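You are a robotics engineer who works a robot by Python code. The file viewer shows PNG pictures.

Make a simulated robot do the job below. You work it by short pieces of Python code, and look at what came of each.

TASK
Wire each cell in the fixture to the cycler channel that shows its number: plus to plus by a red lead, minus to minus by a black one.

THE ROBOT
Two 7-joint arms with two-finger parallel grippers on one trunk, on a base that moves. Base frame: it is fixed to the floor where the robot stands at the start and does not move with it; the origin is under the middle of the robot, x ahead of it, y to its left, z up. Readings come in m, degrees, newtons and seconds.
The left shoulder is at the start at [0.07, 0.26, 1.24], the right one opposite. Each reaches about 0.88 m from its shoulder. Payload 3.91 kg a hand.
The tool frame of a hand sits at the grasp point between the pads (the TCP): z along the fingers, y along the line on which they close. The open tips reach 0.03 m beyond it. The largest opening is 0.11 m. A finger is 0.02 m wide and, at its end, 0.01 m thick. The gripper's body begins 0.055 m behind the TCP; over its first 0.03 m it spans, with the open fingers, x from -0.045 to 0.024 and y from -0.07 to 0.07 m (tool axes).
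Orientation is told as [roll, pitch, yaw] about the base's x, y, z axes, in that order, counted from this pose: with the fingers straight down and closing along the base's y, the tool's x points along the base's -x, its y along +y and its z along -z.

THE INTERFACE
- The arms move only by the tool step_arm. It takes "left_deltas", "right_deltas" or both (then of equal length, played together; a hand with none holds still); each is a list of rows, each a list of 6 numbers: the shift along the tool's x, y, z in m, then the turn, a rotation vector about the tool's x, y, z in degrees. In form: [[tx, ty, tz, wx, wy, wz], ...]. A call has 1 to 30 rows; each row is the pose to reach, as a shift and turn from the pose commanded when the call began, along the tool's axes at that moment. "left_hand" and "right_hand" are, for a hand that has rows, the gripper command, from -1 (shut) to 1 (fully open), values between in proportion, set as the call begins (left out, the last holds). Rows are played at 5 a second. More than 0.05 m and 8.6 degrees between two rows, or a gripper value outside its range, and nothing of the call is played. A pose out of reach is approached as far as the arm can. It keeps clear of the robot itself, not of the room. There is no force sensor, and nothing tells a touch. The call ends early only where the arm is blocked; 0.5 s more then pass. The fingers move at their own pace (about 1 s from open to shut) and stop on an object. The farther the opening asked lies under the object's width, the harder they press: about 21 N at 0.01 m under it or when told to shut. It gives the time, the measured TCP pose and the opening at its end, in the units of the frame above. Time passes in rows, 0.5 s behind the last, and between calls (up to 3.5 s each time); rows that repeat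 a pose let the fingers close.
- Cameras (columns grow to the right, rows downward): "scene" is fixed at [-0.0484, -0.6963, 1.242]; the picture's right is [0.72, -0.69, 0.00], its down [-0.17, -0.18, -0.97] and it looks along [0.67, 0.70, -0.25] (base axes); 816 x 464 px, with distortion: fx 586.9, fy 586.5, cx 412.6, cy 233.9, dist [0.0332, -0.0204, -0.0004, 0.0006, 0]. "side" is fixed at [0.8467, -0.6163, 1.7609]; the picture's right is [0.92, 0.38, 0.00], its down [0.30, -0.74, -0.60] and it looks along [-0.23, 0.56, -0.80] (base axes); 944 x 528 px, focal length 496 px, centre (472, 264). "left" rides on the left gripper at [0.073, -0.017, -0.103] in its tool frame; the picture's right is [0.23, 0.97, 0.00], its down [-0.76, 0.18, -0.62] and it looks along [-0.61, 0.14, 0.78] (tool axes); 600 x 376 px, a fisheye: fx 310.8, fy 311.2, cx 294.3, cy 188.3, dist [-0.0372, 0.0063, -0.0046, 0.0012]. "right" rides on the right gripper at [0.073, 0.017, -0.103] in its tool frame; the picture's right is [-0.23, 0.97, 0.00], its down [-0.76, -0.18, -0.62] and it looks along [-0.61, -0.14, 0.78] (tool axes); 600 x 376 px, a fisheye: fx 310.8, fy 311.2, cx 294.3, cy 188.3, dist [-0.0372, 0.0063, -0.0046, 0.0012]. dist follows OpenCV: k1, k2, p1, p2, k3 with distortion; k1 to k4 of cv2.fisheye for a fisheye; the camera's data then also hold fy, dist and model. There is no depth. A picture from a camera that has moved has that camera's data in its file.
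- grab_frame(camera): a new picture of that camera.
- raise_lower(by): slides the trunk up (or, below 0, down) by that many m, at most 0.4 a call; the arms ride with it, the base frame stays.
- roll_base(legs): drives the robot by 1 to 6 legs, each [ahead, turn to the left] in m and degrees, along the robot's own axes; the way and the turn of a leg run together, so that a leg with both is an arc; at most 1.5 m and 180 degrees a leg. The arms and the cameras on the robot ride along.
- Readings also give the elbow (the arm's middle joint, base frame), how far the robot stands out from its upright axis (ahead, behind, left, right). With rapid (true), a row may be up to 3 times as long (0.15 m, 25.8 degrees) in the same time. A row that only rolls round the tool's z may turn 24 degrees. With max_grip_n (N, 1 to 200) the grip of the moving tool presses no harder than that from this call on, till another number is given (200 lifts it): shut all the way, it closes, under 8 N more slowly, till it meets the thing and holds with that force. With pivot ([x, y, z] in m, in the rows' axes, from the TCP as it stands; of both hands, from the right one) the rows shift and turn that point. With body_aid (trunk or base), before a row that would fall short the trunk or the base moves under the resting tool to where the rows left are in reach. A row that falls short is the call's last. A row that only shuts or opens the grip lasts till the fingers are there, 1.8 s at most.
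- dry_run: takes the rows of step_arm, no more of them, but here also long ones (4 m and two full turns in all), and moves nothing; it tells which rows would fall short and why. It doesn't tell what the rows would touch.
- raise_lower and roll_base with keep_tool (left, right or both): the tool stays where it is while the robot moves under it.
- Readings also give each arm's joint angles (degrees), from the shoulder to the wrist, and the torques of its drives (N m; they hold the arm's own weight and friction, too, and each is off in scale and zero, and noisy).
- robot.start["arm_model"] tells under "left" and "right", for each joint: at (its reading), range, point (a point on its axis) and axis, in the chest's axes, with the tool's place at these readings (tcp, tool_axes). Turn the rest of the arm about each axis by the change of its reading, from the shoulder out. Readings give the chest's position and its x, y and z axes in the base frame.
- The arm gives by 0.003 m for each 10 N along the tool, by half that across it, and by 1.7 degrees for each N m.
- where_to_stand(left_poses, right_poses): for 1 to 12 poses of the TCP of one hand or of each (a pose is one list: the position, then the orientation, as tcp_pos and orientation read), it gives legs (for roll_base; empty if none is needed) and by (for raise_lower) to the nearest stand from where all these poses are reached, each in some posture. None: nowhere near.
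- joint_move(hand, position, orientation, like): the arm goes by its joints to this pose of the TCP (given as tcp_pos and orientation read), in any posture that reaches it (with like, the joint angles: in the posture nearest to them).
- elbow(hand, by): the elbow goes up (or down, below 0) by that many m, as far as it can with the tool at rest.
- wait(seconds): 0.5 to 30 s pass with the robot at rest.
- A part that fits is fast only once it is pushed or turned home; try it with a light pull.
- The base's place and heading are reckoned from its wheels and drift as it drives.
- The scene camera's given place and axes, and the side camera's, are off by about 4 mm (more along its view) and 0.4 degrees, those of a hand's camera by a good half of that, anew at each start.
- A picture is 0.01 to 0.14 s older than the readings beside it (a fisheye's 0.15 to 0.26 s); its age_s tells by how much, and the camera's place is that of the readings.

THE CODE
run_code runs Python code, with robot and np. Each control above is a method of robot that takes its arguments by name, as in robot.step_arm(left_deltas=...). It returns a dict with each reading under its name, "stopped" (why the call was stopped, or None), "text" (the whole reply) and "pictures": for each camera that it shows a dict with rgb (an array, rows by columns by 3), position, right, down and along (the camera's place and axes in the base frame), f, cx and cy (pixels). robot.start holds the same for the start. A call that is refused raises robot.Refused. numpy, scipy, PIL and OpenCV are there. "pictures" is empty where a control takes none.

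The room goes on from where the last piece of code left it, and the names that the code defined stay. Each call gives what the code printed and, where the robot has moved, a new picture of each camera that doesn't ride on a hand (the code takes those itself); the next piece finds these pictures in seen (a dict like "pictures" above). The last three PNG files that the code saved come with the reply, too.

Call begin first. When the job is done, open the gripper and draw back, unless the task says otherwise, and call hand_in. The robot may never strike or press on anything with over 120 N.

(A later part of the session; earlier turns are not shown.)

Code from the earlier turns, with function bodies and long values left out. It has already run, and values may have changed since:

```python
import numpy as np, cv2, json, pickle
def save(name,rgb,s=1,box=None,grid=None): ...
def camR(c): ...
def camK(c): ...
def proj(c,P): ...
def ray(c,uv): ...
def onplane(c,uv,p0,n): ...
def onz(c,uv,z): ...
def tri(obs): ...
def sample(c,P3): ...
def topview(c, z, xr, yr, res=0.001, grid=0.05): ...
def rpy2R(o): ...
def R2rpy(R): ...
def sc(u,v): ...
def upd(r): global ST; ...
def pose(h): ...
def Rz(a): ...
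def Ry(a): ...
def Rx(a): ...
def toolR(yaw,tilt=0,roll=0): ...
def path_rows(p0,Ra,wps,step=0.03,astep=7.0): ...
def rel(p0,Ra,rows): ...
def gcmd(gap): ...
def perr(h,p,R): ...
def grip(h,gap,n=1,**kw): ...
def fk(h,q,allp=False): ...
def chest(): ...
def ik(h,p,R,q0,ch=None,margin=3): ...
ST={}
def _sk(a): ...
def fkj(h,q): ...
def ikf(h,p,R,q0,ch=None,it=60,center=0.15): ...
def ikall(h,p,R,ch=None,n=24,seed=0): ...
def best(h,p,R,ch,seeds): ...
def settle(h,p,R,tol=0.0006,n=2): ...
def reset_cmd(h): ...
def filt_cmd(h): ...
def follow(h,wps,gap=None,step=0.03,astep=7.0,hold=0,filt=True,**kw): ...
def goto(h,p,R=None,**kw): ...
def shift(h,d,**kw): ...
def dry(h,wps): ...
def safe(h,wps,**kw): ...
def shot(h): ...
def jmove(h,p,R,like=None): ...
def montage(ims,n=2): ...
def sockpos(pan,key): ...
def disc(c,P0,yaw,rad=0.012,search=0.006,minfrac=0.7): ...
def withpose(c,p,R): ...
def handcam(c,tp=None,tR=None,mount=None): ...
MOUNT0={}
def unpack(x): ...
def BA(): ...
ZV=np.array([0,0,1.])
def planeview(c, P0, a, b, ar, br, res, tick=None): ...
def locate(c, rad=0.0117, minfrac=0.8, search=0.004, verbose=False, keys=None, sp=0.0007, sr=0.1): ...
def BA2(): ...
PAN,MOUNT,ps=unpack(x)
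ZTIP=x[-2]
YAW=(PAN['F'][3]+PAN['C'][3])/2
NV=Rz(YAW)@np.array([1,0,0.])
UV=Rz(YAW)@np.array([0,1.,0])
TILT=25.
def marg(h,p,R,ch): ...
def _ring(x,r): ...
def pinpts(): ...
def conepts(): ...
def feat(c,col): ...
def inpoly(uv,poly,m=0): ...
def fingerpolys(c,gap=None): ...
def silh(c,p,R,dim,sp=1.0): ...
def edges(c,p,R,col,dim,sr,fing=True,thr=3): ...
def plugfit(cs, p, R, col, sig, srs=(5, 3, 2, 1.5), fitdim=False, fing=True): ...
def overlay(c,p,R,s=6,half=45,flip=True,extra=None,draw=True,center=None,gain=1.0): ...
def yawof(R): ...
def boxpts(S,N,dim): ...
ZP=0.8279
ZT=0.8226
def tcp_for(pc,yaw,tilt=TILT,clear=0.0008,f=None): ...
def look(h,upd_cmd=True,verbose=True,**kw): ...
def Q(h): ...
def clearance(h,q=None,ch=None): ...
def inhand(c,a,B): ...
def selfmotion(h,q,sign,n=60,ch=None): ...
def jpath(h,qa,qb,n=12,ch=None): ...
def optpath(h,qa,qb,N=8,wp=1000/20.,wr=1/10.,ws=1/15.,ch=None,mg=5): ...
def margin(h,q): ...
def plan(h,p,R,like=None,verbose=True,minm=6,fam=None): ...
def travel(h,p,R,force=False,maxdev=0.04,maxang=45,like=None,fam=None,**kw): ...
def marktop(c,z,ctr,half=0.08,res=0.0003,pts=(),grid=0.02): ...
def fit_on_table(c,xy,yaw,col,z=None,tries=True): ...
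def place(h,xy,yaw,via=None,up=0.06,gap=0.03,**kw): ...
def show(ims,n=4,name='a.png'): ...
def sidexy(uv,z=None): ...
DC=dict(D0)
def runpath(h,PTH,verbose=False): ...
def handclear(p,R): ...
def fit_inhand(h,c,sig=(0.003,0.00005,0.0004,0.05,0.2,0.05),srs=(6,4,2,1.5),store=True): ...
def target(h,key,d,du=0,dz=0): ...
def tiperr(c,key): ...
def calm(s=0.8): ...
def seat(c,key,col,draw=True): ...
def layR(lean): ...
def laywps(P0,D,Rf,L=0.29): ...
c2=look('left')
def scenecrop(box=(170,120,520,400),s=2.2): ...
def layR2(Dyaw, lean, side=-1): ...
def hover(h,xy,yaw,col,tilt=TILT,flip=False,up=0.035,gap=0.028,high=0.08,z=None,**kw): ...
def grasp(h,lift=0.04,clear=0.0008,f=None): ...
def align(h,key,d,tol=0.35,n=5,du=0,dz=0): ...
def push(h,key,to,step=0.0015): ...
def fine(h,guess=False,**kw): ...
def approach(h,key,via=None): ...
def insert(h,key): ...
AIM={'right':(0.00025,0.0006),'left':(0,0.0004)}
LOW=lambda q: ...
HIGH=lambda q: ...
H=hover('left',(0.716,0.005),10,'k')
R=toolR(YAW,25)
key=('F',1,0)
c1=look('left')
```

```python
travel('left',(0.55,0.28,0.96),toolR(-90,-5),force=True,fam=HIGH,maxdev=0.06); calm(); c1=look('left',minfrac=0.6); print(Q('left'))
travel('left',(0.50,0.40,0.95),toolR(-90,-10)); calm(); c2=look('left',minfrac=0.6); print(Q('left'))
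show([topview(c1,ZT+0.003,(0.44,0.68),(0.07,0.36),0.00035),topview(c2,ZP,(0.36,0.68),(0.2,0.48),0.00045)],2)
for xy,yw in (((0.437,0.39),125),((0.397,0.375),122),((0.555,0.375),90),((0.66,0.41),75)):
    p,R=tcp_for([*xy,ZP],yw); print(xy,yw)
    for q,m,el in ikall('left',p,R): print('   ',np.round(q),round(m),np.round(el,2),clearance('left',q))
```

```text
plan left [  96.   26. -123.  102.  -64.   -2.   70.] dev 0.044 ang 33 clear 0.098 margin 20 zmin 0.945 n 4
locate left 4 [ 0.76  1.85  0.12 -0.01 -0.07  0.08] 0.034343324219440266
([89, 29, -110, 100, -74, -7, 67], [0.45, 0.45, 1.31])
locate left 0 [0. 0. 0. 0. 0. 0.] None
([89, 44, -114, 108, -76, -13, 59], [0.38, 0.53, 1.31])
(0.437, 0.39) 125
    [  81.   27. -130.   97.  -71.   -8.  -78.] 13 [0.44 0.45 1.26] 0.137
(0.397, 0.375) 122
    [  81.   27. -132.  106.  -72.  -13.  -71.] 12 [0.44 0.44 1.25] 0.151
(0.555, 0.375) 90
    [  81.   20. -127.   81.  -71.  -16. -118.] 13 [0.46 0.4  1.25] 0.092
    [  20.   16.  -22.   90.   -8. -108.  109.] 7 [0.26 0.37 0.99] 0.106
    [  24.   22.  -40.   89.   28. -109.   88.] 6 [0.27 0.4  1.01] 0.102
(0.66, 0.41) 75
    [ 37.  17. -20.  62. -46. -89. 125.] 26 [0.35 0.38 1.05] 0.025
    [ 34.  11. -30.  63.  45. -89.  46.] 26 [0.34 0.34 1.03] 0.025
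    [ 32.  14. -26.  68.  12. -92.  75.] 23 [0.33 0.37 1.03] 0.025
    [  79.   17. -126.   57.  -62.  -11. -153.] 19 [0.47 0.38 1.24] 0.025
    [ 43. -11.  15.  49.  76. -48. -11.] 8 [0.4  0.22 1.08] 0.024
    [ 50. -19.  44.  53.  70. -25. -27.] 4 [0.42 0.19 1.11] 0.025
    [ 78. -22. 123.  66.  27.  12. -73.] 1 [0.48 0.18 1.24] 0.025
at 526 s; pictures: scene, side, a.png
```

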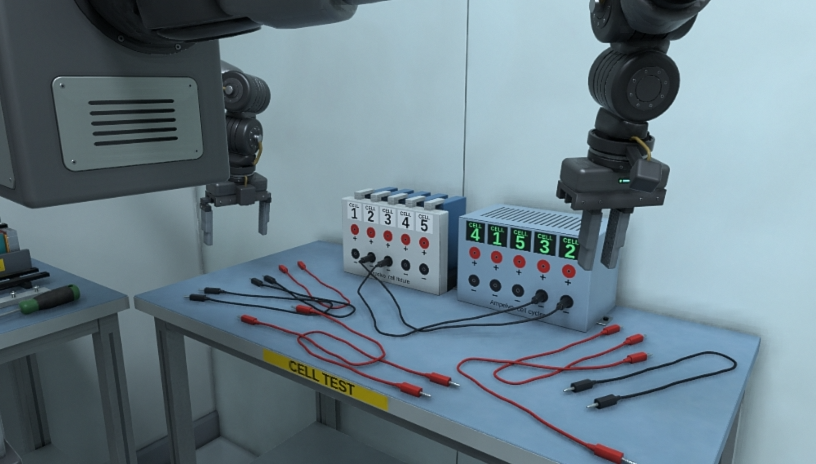

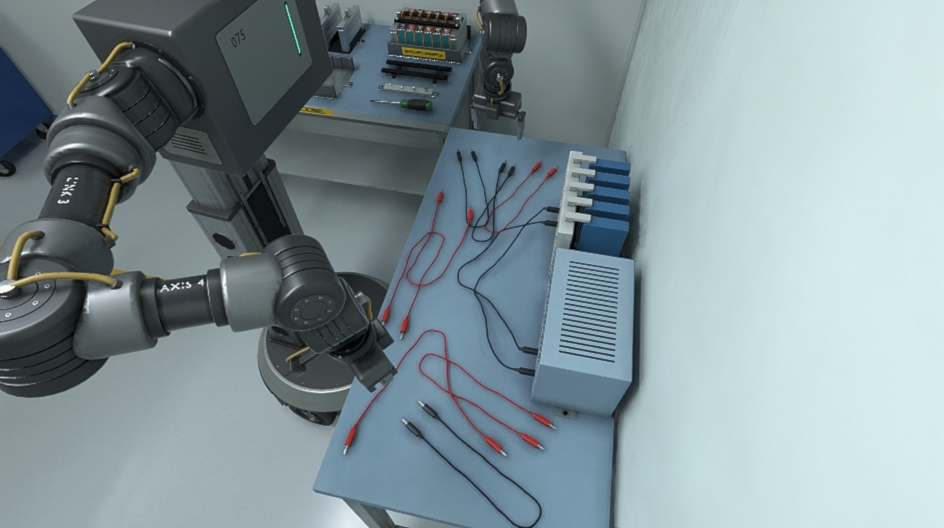

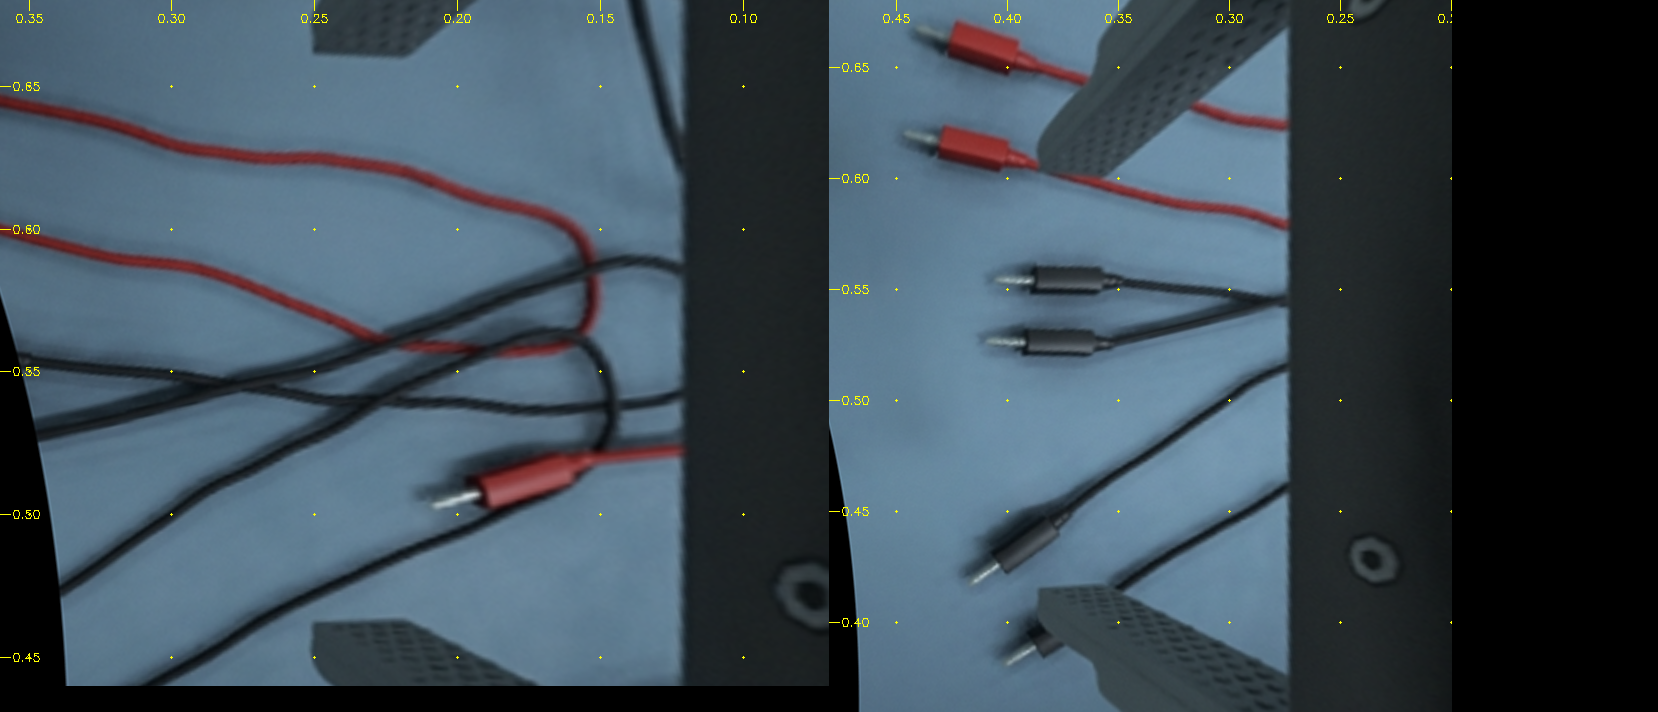

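```python
travel('left',(0.42,0.34,1.22),toolR(-90,0)); travel('right',(0.50,-0.33,1.08),toolR(60,10)); print(Q('left'),Q('right'))
for hd in (30,35,40):
    ch=(np.array([0.07,0,1.31]),Rz(hd)); o=[]
    for xy,yw in (((0.437,0.39),125),((0.397,0.375),122),((0.555,0.375),90),((0.66,0.41),75),((0.415,0.21),100),((0.635,-0.325),165)):
        o.append(marg('right',*tcp_for([*xy,ZP],yw),ch))
    for k in [('F',0,0),('F',3,0),('F',4,0),('C',0,0),('C',1,0),('C',2,0),('F',0,1),('F',4,1),('C',0,1),('C',4,1)]: o.append(marg('right',*tcp_for(sockpos(PAN,k)-NV*0.015,YAW),ch))
    print(hd,o)
r=upd(robot.roll_base(legs=[[0,30]])); print(r['text']); reset_cmd('left'); reset_cmd('right')
```

```text
([139, 46, -121, 136, -72, 28, 80], [0.29, 0.54, 1.53]) ([107, 67, -109, 132, -74, 1, 100], [0.36, -0.57, 1.37])
30 [11, 14, 18, -99, 37, 20, 21, 24, 23, 22, 25, 30, 18, 14, 13, 30]
35 [19, 20, 27, 11, 33, 22, 24, 22, 21, 21, 24, 30, 19, 12, 11, 32]
40 [26, 27, 34, 24, 29, 25, 25, 20, 19, 20, 22, 29, 15, 10, 10, 35]
t: 532.3
left_tcp_pos: [0.2026, 0.4694, 1.2174]
left_orientation: [0.1, 0.2, -59.9]
left_finger_gap: 0.1099
left_joint angles: [139.3, 46.6, -120.7, 136.4, -71.9, 27.4, 80.0]
left_joint torques: [13.02, -7.61, 4.56, -5.18, 0.07, -0.01, -0.17]
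left_elbow: [-0.0155, 0.5734, 1.528]
right_tcp_pos: [0.6095, -0.0707, 1.0792]
right_orientation: [-0.2, -10.1, 90.5]
right_finger_gap: 0.0202
right_joint angles: [107.1, 67.1, -108.6, 131.6, -73.7, 1.4, 98.7]
right_joint torques: [17.99, -3.37, 3.2, -1.33, 0.01, 0.08, -0.13]
right_elbow: [0.6122, -0.3495, 1.3663]
trunk travel left (down, up): [-0.836, 0.104]
robot x, y, heading: [0.07, 0.0007, 35.2]
stands out: [0.454, 0.284, 0.594, 0.67]
chest position: [0.0704, -0.0007, 1.3263]
chest axes: [[0.8162, 0.5778, -0.0001], [-0.5778, 0.8162, 0.0003], [0.0003, -0.0002, 1.0]]
at 532 s; pictures: scene, side
```

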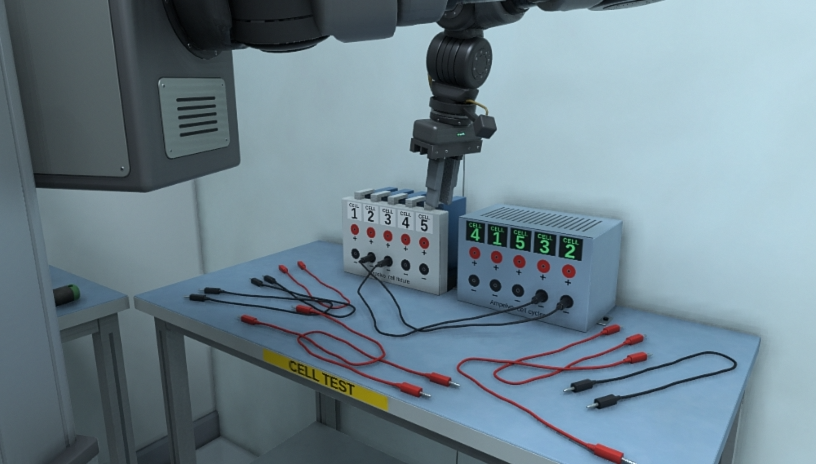

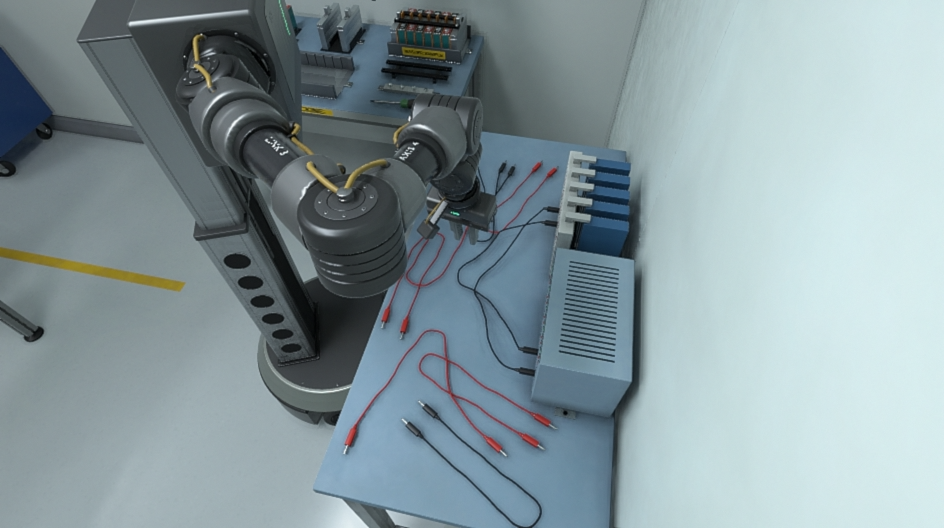

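```python
def drift(h,poses,apply=True):
    global PAN,YAW,NV,UV,DC
    A=[];Bv=[];ys=[]
    for p,R in poses:
        travel(h,p,R,gap=0.11); calm(); c=shot(h); c['cp'],c['cR']=c['tp'],c['tR']
        cc=locate(c,search=0.007,sp=0.008,sr=0.6,minfrac=0.6)
        if cc['nsock']<5: print('few',cc['nsock']); continue
        rd=(c['tp']+c['position']-c['tR']@MOUNT0[h][0])/2
        print(cc['nsock'],np.round((rd-cc['ep'])*1000,1),np.round(-cc['corr'][3:],2),Q(h)); A.append(cc['ep']); Bv.append(rd); ys.append(-cc['corr'][5])
    a,b,dy=np.mean(A,0),np.mean(Bv,0),np.mean(ys); t=b-Rz(dy)@a; t[2]=0; print('drift',np.round((b-a)*1000,1),round(dy,2))
    if apply:
        for k in PAN: PAN[k][:3]=Rz(dy)@PAN[k][:3]+t; PAN[k][3]+=dy
        YAW+=dy; NV=Rz(YAW)@np.array([1,0,0.]); UV=Rz(YAW)@np.array([0,1.,0])
        DC=withpose(DC,Rz(dy)@DC['position']+t,Rz(dy)@camR(DC))
def sidetop(xr,yr,res=0.0006,z=None):
    c=dict(DC); c['rgb']=shot('side')['rgb']; return topview(c,ZP if z is None else z,xr,yr,res)
drift('right',[((0.60,0.05,1.0),toolR(45,30)),((0.62,0.12,0.99),toolR(35,35)),((0.58,0.2,0.99),toolR(40,30))])
```

```text
17 [-0.9  3.7 -0.2] [-0.12 -0.04  0.4 ] ([91, 47, -113, 133, -62, -43, 159], [0.65, -0.22, 1.31])
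15 [-1.5  4.2  0.1] [-0.14  0.15  0.53] ([75, 36, -91, 121, -84, -50, 173], [0.65, -0.15, 1.24])
plan right [  19.    3.  -24.  116.   -0. -104.   20.] dev 0.012 ang 19 clear 0.075 margin 11 zmin 0.980 n 5
11 [-0.8  3.4  0.1] [-0.01  0.03  0.43] ([19, 2, -24, 116, -2, -104, 21], [0.4, -0.09, 0.97])
drift [-1.1  3.8  0. ] 0.45
at 545 s; pictures: scene, side
```

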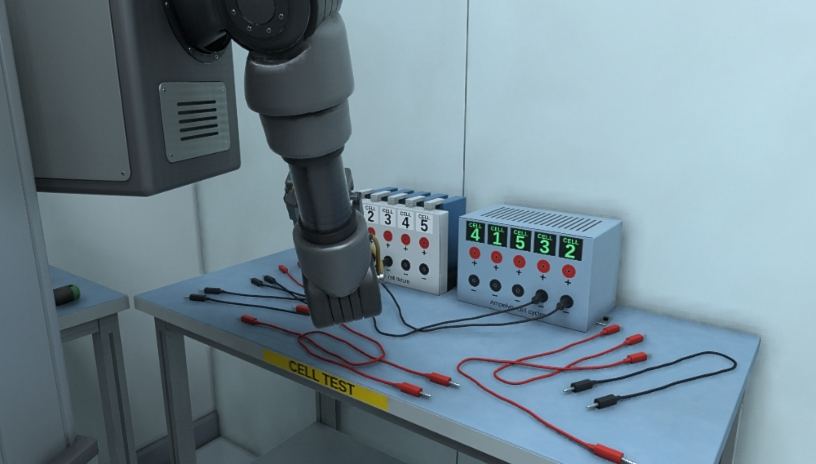

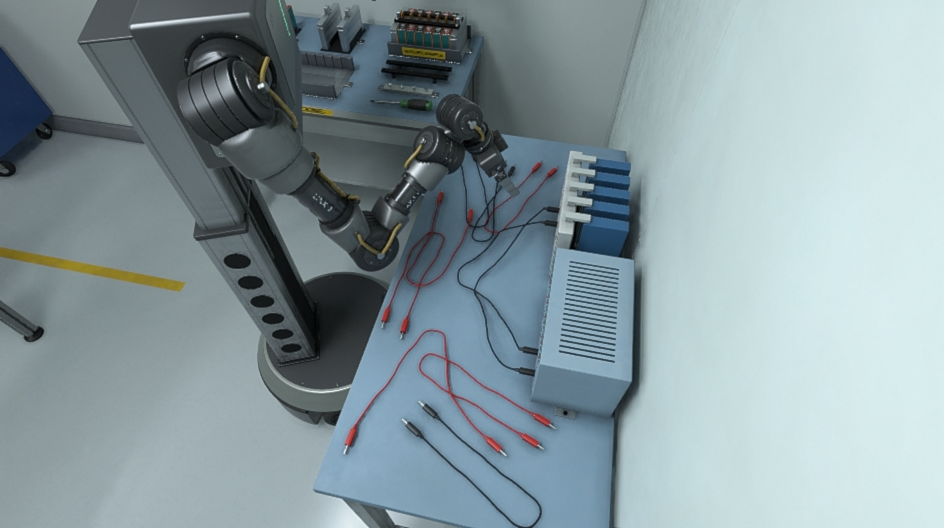

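```python
p,R=tcp_for([0.434,0.393,ZP],125)
for q,m,el in ikall('right',p,R): print('   ',np.round(q),round(m),np.round(el,2),clearance('right',q))
travel('right',(0.52,0.28,0.98),toolR(85,25),maxdev=0.06,force=True,fam=HIGH)
H=hover('right',(0.434,0.393),125,'k'); grasp('right',lift=0.05); show(H['ims'])
```

```text
[  71.   -5. -108.   60.  -44.    2.   65.] 18 [0.53 0.08 1.19] 0.15
    [ 35. -17. -12.  52. -64. -71.  -6.] 6 [0.39 0.06 1.04] 0.118
plan right [  89.   17. -109.  102.  -50.  -19.  121.] dev 0.034 ang 25 clear 0.085 margin 34 zmin 0.971 n 3
locate right 0 [0. 0. 0. 0. 0. 0.] None
plug [0.4321 0.3961] 126.8 {'n': 120, 'med': 0.11, 'd': array([ 3.61, -0.21, -0.01, -0.02,  0.01,  1.78]), 'frac': 0.86} ([77, -4, -114, 67, -40, 4, 74], [0.54, 0.08, 1.23]) 0.169
grasp: table [ 2.7389  0.     24.8443] n 0 fit [ 3.1689 -0.0627 24.0057] {'n': 40, 'med': 0.17, 'd': array([-0.74, -0.06,  0.58, -0.  ,  0.12,  0.02])} gap 0.0113 0.0113
at 559 s; pictures: scene, side, a.png
```

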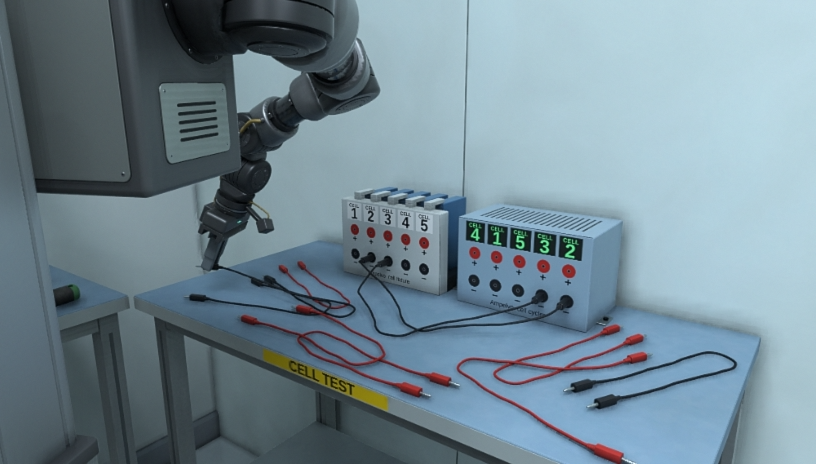

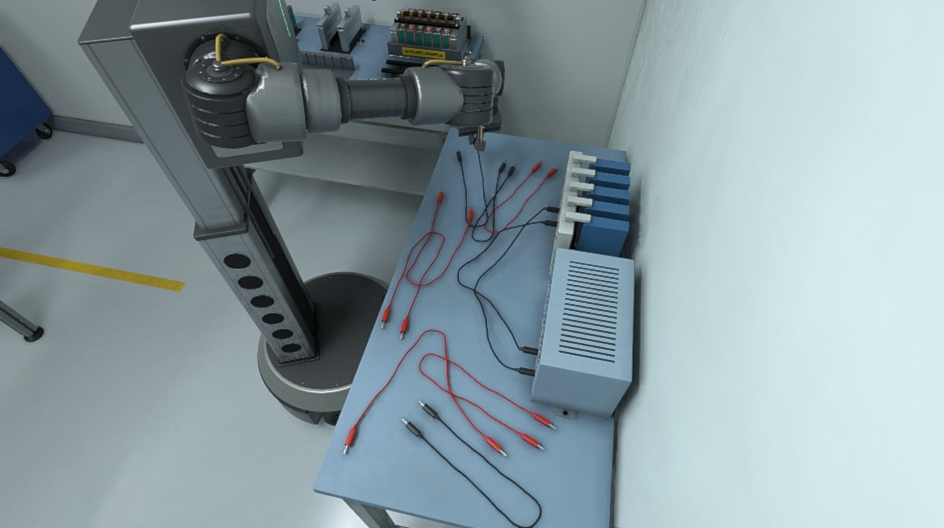

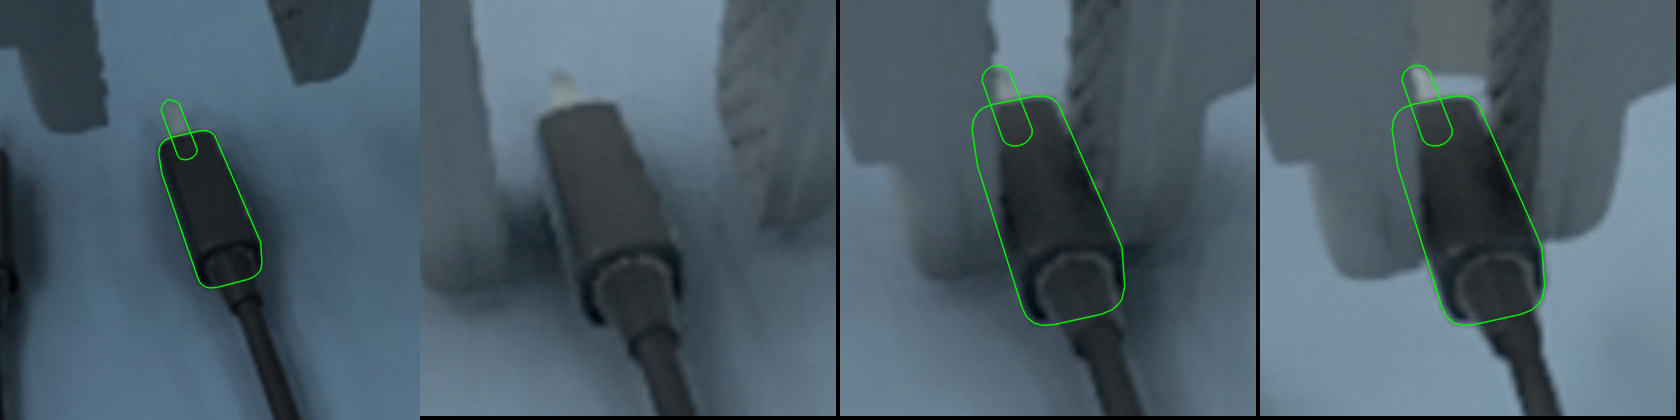

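```python
safe('right',[((0.49,0.33,0.98),toolR(105,25)),((0.56,0.23,1.03),toolR(75,25))],step=0.015,astep=5); print(Q('right'))
travel('right',(0.64,0.12,0.98),toolR(35,25),force=True,fam=LOW,maxdev=0.05); print(Q('right'))
safe('right',[((0.68,0.04,0.95),toolR(YAW,25))],step=0.015,astep=5); print(Q('right'),clearance('right'))
```

```text
([93, 26, -105, 111, -58, -20, 131], [0.64, -0.08, 1.33])
plan right [  17.    3.  -10.  116.    6. -108.    5.] dev 0.026 ang 29 clear 0.070 margin 7 zmin 0.980 n 4
Traceback (most recent call last):
  File "code81", line 3, in <module>
    travel('right',(0.64,0.12,0.98),toolR(35,25),force=True,fam=LOW,maxdev=0.05); print(Q('right'))
    ~~~~~~^^^^^^^^^^^^^^^^^^^^^^^^^^^^^^^^^^^^^^^^^^^^^^^^^^^^^^^^^^^^^^^^^^^^^^
  File "code45", line 4, in runpath
    r=jmove(h,a,B,qq); dq=np.abs(np.array(ST[h+'_joint angles'])-qq).max()
Refused: it found no way there; nothing moved
at 567 s; pictures: scene, side
```

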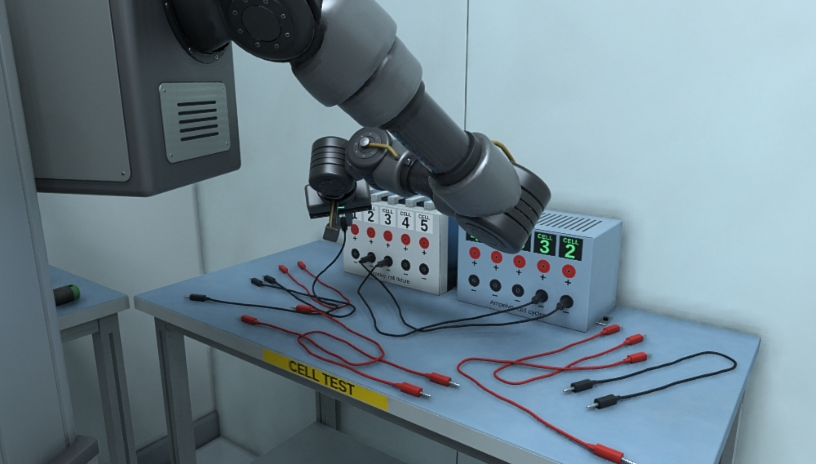

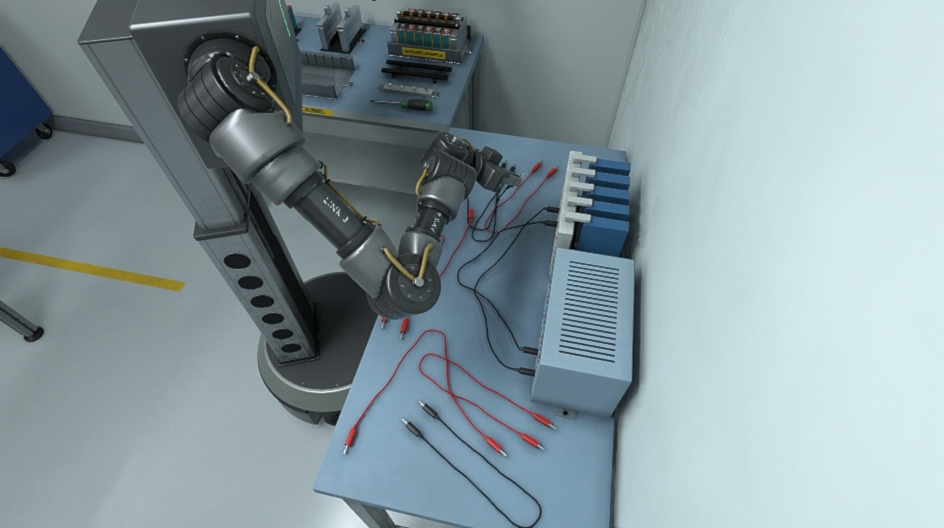

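```python
print(Q('right'),pose('right')[0],ST['right_orientation'],ST['right_finger_gap'])
print(dry('right',[((0.64,0.12,0.98),toolR(35,35)),((0.68,0.04,0.95),toolR(YAW,25))]))
b=plan('right',np.array([0.68,0.04,0.95]),toolR(YAW,25),fam=LOW)
for qq,a,B in b[1]: print(np.round(qq),np.round(a,3),np.round(R2rpy(B)),clearance('right',qq))
```

```text
([37, 37, -57, 121, -33, -69, 79], [0.56, -0.22, 1.08]) [0.6029 0.1819 0.9902] [-11.4, -51.3, 63.1] 0.0113
every row is in reach
plan right [  15.   19.  -18.  114.   24. -105.   20.] dev 0.019 ang 7 clear 0.083 margin 10 zmin 0.950 n 2
[ 19.  29. -38. 120.  -4. -89.  50.] [0.643 0.115 0.968] [ -8. -44.  35.] 0.111
[  15.   19.  -18.  114.   24. -105.   20.] [0.68 0.04 0.95] [  0. -25.  11.] 0.083
at 567 s; pictures: scene, side
```

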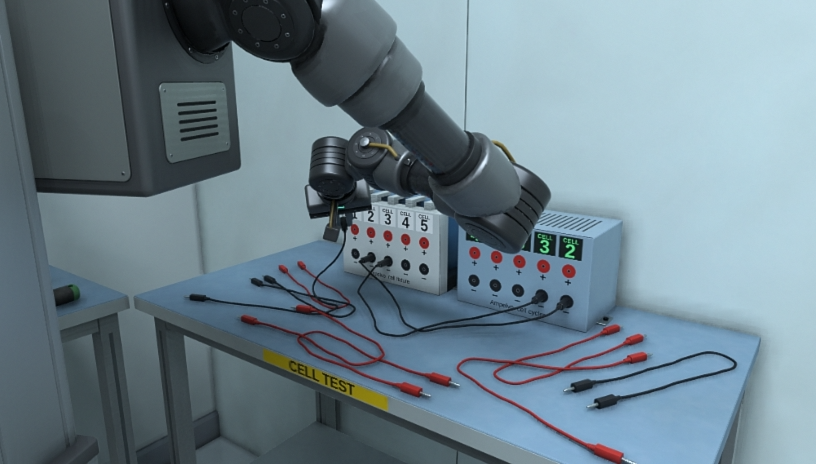

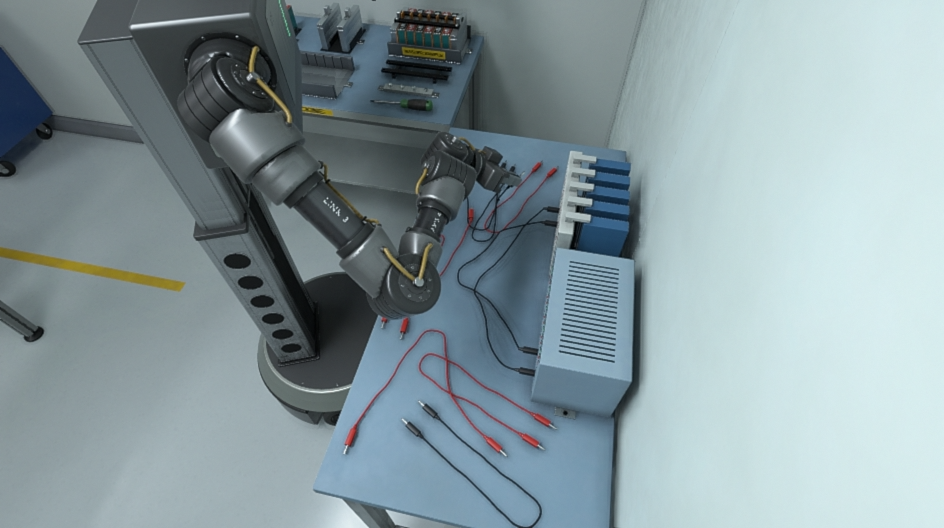

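```python
safe('right',[((0.64,0.12,0.98),toolR(35,35)),((0.68,0.04,0.95),toolR(YAW,25))],step=0.015,astep=5); print(Q('right'),clearance('right'))
key=('C',0,0); approach('right',key); insert('right',key)
```

```text
([13, 9, -2, 115, -6, -105, 32], [0.4, -0.16, 0.97]) 0.068
in hand [ 2.9832 -0.1095 24.1425] {'n': 41, 'med': 0.19, 'd': array([ 0.23, -0.05, -0.05, -0.  ,  0.15,  0.01])} ([9, 8, 10, 106, -4, -92, 19], [0.38, -0.17, 0.96]) 0.065
  align [-2.27  0.07  0.84] [ 0.15  0.02 -0.1 ] 10 0.05
  cmd 4.0 is [4.39 0.18 0.86] n 10 slip [ 0.12 -0.05] t6 0.72 gap 0.0113
  cmd 11.0 is [10.    0.18  0.9 ] n 10 slip [-0.04 -0.13] t6 1.17 gap 0.0113
  cmd 21.0 is [15.93  0.28  0.86] n 11 slip [0.18 0.07] t6 2.08 gap 0.0113
  cmd 23.5 is [15.95  0.28  0.79] n 11 slip [0.19 0.08] t6 2.76 gap 0.0113
  cmd 13.8 is [15.85  0.31  0.9 ] n 11 slip [0.18 0.08] t6 0.01 gap 0.0113
  cmd 20.4 is [15.95  0.28  0.82] n 11 slip [0.15 0.11] t6 2.2 gap 0.0113
  home at 15.9, the pull moved it 0.10
  seat [ 1.2   0.16 -0.07 -4.38  0.31  0.51] 67 0.16
at 592 s; pictures: scene, side, a.png
```

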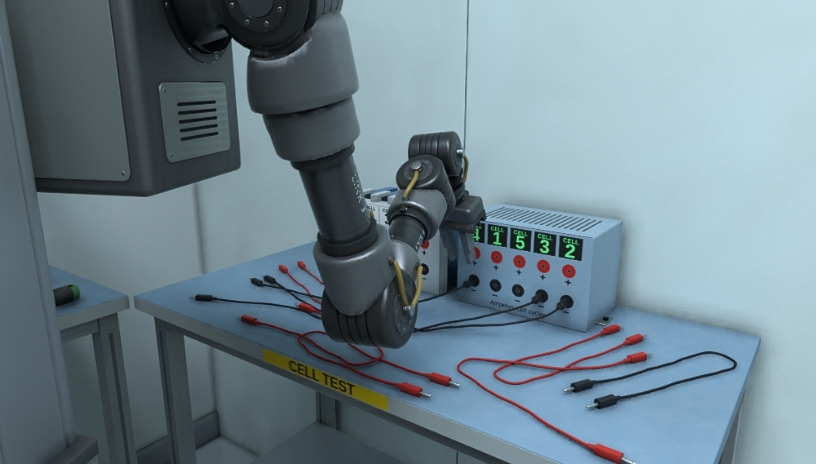

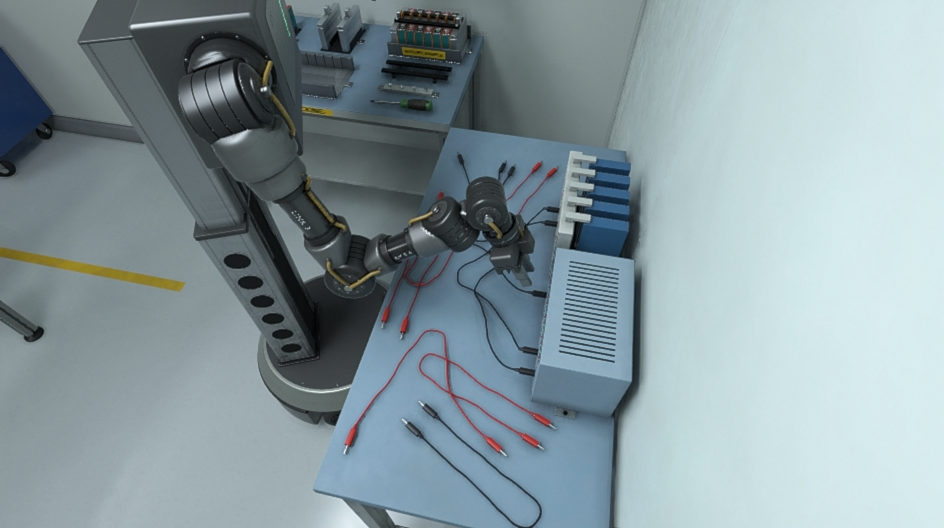

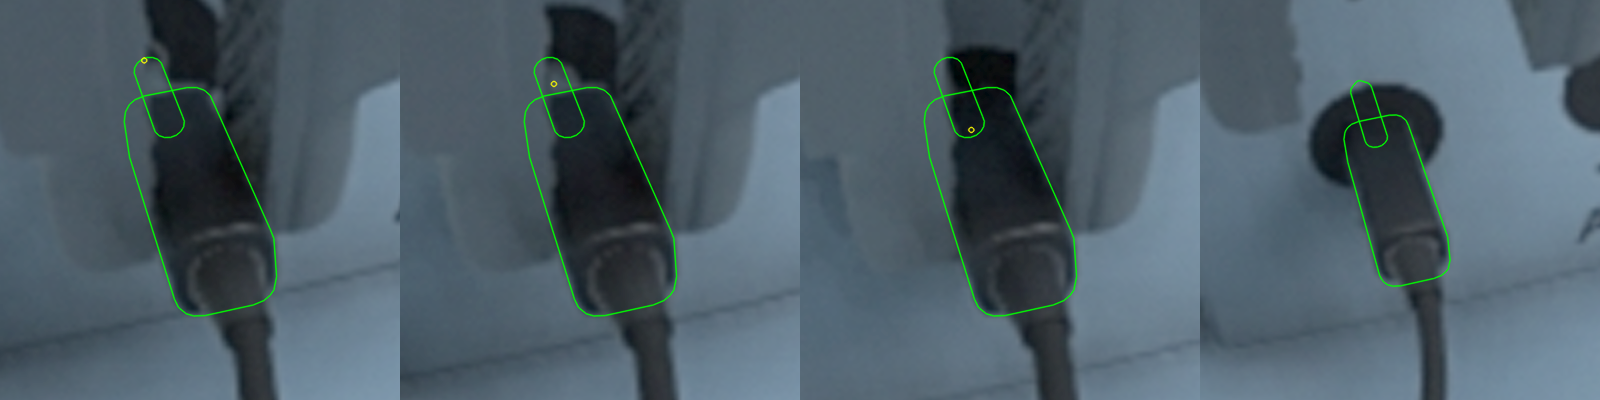

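```python
def runpath(h,PTH,verbose=False):
    for i,(qq,a,B) in enumerate(PTH):
        try: r=jmove(h,a,B,qq)
        except robot.Refused as e:
            print('joint move refused at',i,np.round(qq),Q(h))
            if 'every row' in dry(h,[(a,B)]): goto(h,a,B,step=0.02,astep=6); continue
            raise
        dq=np.abs(np.array(ST[h+'_joint angles'])-qq).max()
        if verbose or dq>40: print(Q(h),round(dq,1),ST['t'])
        if r.get('stopped') or dq>80: raise RuntimeError('posture differs')
AIM['right']=(0.00025,0.0007)
safe('right',[((0.67,0.05,0.97),toolR(25,30)),((0.62,0.14,1.0),toolR(50,40))],gap=0.06)
travel('right',(0.52,0.2,0.97),toolR(110,5),maxdev=0.06,force=True,fam=HIGH); calm(); c1=look('right',minfrac=0.6)
show([topview(c1,ZT+0.004,(0.36,0.70),(0.0,0.46),0.0004)],1); print(Q('right'))
```

```text
plan right [  95.   14. -118.  103.  -58.   -2.  103.] dev 0.036 ang 30 clear 0.068 margin 26 zmin 0.962 n 4
locate right 6 [ 0.29 -2.03  1.33  0.06 -0.06 -0.03] 0.053562109465373
([93, 15, -114, 103, -62, -3, 102], [0.62, -0.02, 1.33])
at 602 s; pictures: scene, side, a.png
```

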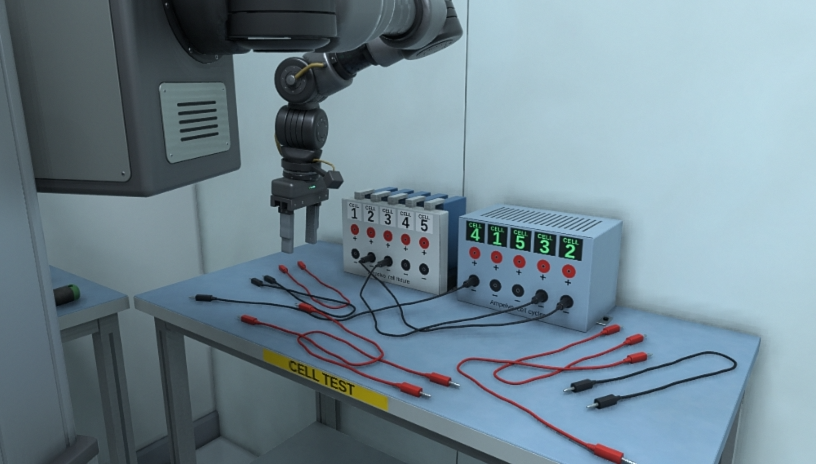

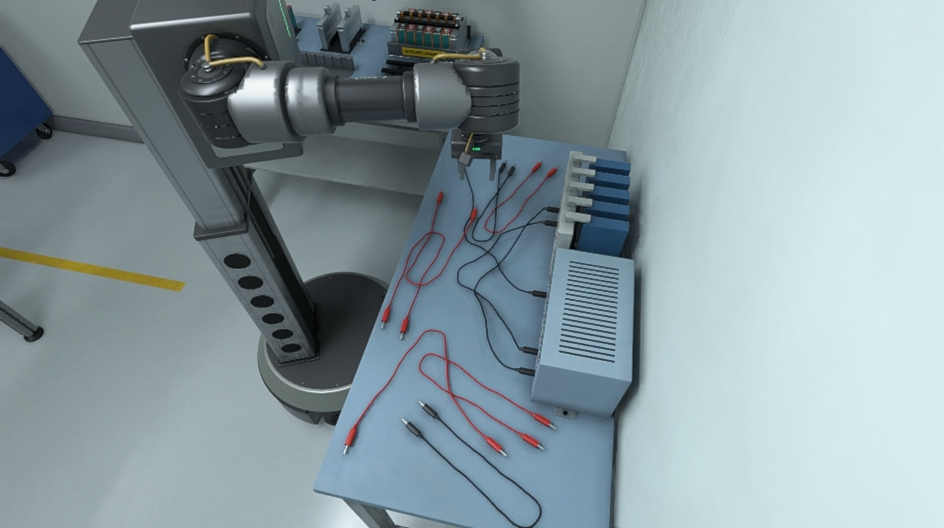

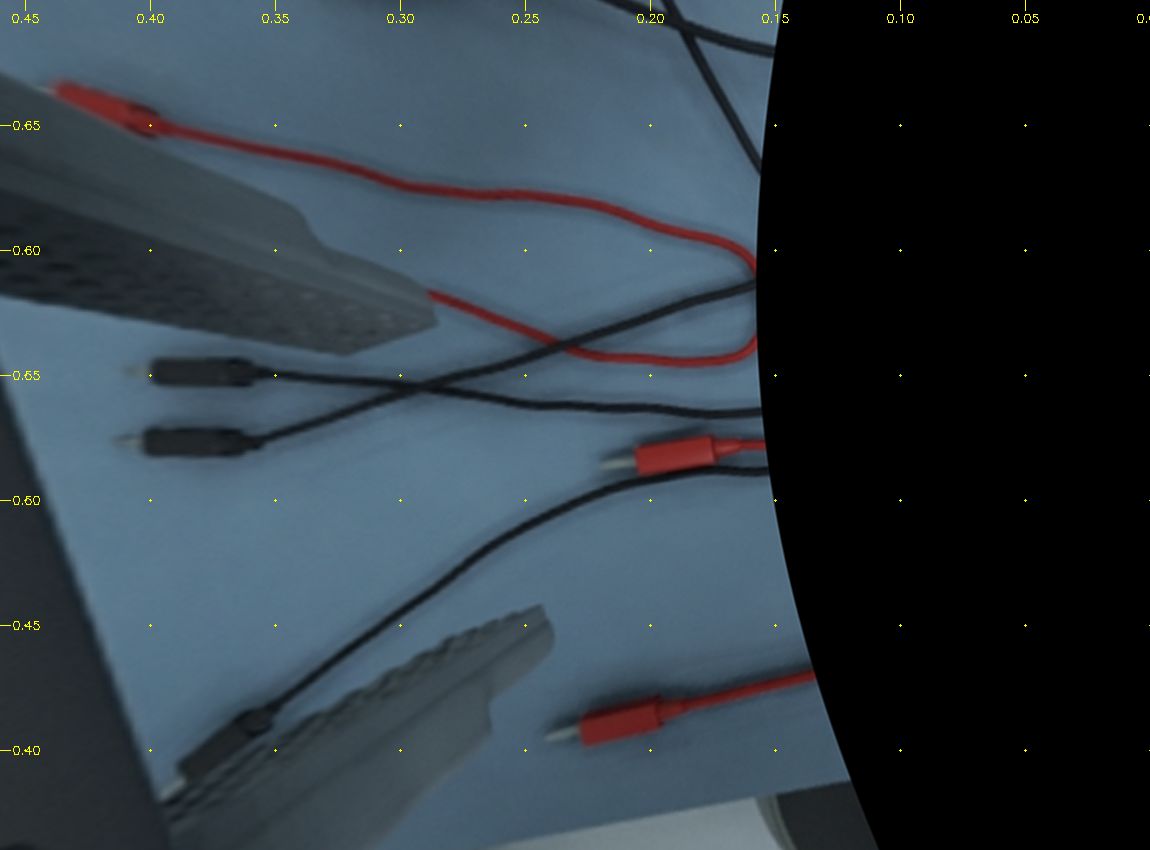

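```python
safe('right',[((0.522,0.07,0.905),toolR(95,0))],gap=0.024); calm(); c1=look('right',minfrac=0.6)
show([marktop(c1,ZT+0.003,(0.52,0.09),half=0.1,pts=[c1['ep']])],1); print(Q('right'))
```

```text
locate right 4 [-1.86 -0.97 -0.1   0.07  0.05 -0.01] 0.052083516067109176
([86, 27, -121, 116, -62, -17, 116], [0.65, -0.09, 1.28])
at 605 s; pictures: scene, side, a.png
```

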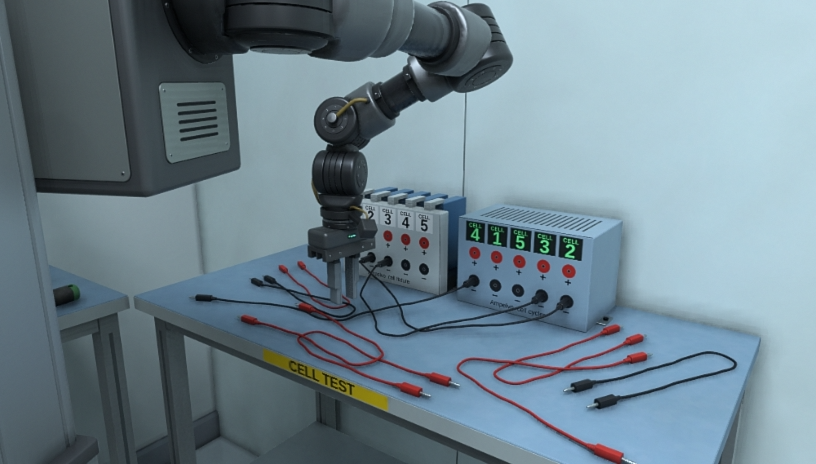

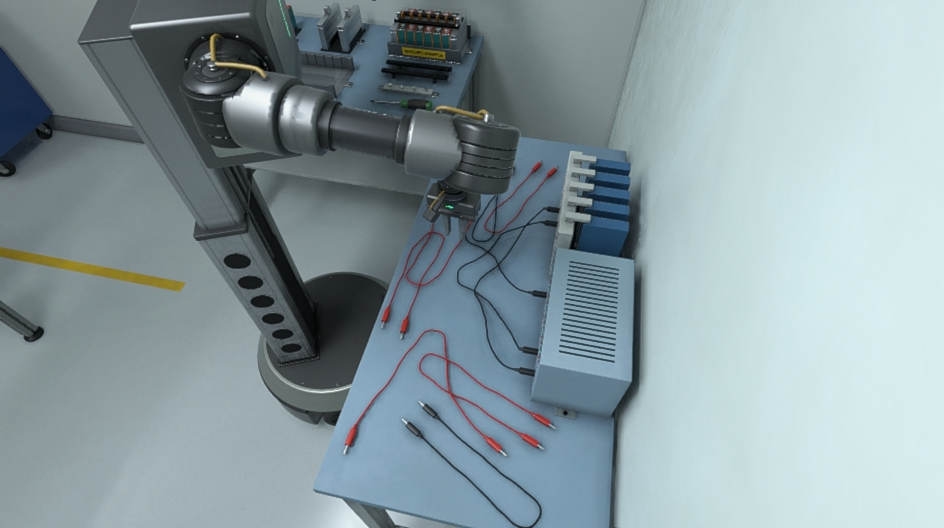

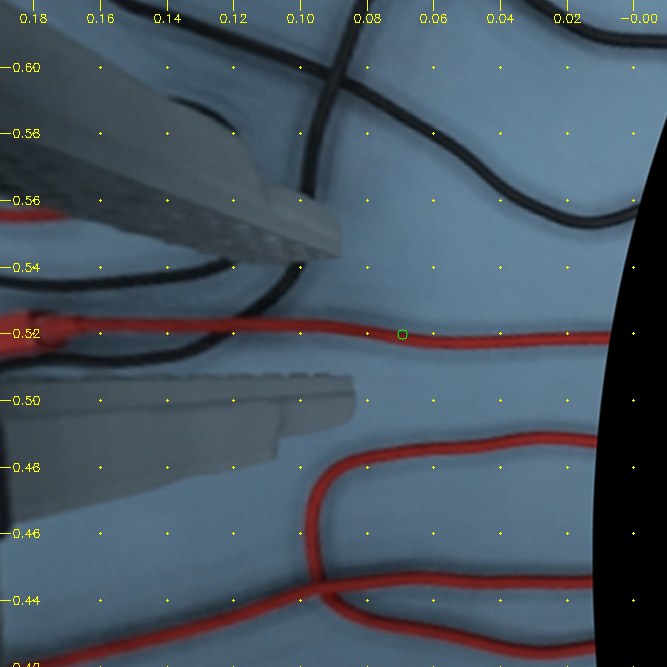

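```python
R=toolR(93,0); G=lambda x,y,hh:(np.array([x,y,ZT+ZTIP+hh]),R)
safe('right',[G(0.5205,0.085,0.03),G(0.5205,0.085,0.0007)],step=0.012,hold=2); print(grip('right',0))
safe('right',[G(0.52,0.11,0.06),G(0.515,0.135,0.135),G(0.462,0.145,0.135)],step=0.012); calm(1.0); ims=[scenecrop((190,200,430,400),3)]
safe('right',[G(0.462,0.145,0.105),G(0.467,0.11,0.06),G(0.473,0.075,0.008)],step=0.012,hold=2); grip('right',0.02); shift('right',[0,0,0.07],step=0.02)
ims.append(scenecrop((190,200,430,400),3)); show(ims,2)
```

```text
0.0028
at 618 s; pictures: scene, side, a.png
```

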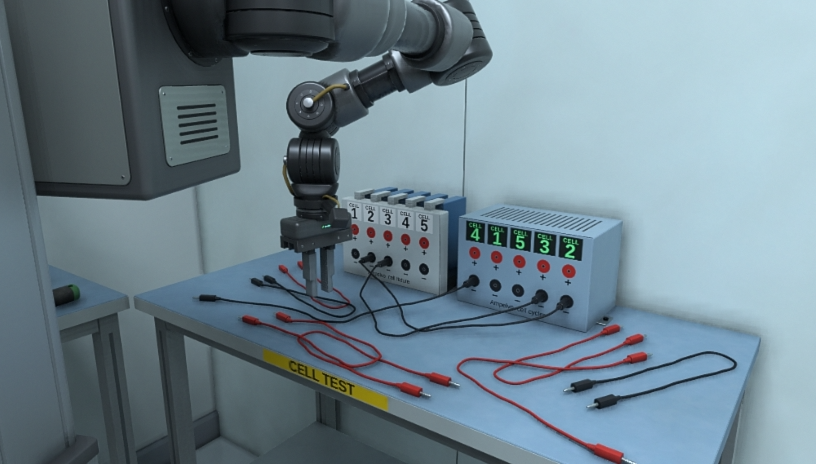

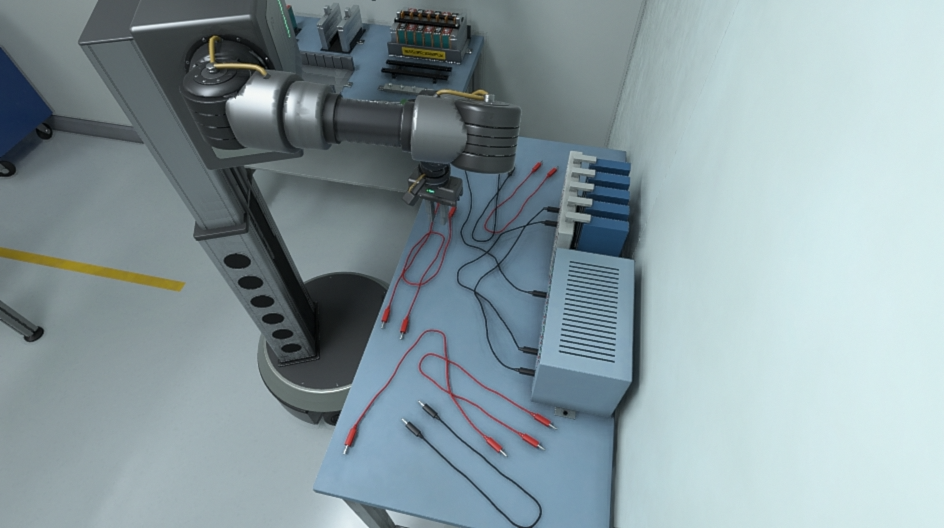

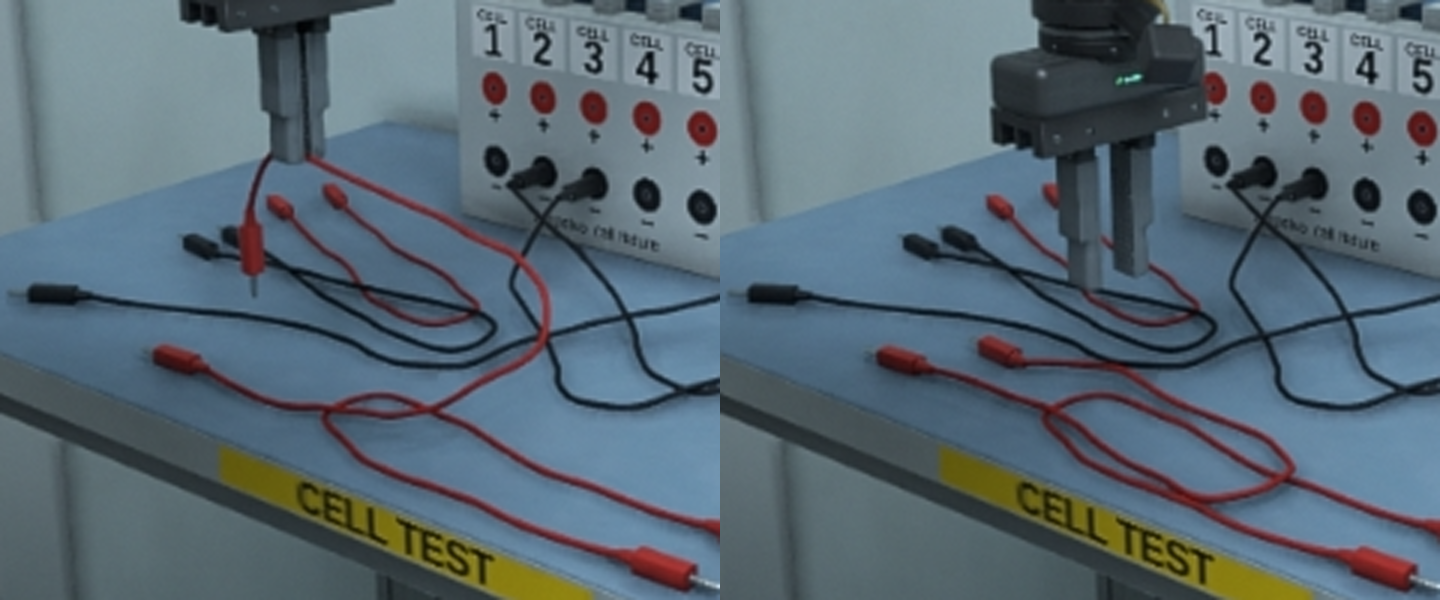

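```python
def coarse(c,xy,yaw,col,rad=0.02,dyaw=40):
    res=0.001; half=rad+0.035; xs=np.arange(-half,half+1e-9,res); X,Y=np.meshgrid(xs+xy[0],xs+xy[1],indexing='ij')
    im=sample(c,np.dstack([X,Y,np.full_like(X,ZP+0.002)])).astype(np.float32)
    f=-im.mean(2) if col=='k' else im[...,0]-(im[...,1]+im[...,2])/2
    t=np.arange(-30,31); TX,TY=np.meshgrid(t,t,indexing='ij'); best=(-1e9,)
    for yw in np.arange(yaw-dyaw,yaw+dyaw+1,5):
        a=TX*np.cos(np.radians(yw))+TY*np.sin(np.radians(yw)); b=-TX*np.sin(np.radians(yw))+TY*np.cos(np.radians(yw))
        ins=(abs(a)<=15)&(abs(b)<=5); out=((abs(a)<=14)&(abs(b)>=8)&(abs(b)<=11))|((a>=21)&(a<=26)&(abs(b)<=7))|((a<=-21)&(a>=-26)&(abs(b)>=5)&(abs(b)<=8))
        T=(ins/ins.sum()-out/out.sum()).astype(np.float32); s=cv2.matchTemplate(f,T,cv2.TM_CCORR); i,j=np.unravel_index(s.argmax(),s.shape)
        if s[i,j]>best[0]: best=(s[i,j],np.array([X[i+30,j+30],Y[i+30,j+30]]),yw)
    return best
def hover2(h,xy,yaw,col,tilt=TILT,flip=False,rad=0.02,dyaw=40,high=0.075,gap=0.028,**kw):
    p,R=tcp_for([xy[0],xy[1],ZP],yaw+(180 if flip else 0),tilt)
    if handclear(p+ZV*high,R)<0.008: raise RuntimeError('hand too near the panel')
    travel(h,p+ZV*high,R,gap=0.06,**kw); calm(); c=look(h,minfrac=0.6,sp=0.001,verbose=False); s,xy2,yw=coarse(c,xy,yaw,col,rad,dyaw); print('coarse',round(float(s)),xy2,yw)
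    return hover(h,xy2,yw,col,tilt,flip,gap=gap,high=0)
H=hover2('right',(0.407,0.365),130,'k'); grasp('right',lift=0.05); show(H['ims'])
```

```text
coarse 47 [0.404 0.366] 135
locate right 0 [0. 0. 0. 0. 0. 0.] None
plug [0.4049 0.3647] 130.2 {'n': 122, 'med': 0.12, 'd': array([-1.53,  0.3 ,  0.01, -0.  , -0.02, -4.76]), 'frac': 0.87} ([79, -3, -114, 74, -42, 5, 69], [0.55, 0.08, 1.23]) 0.183
grasp: table [ 2.7389  0.     24.8443] n 0 fit [ 4.6499 -0.0275 23.075 ] {'n': 44, 'med': 0.12, 'd': array([-2.48, -0.03,  0.8 , -0.  , -0.03,  0.  ])} gap 0.0113 0.0113
at 628 s; pictures: scene, side, a.png
```

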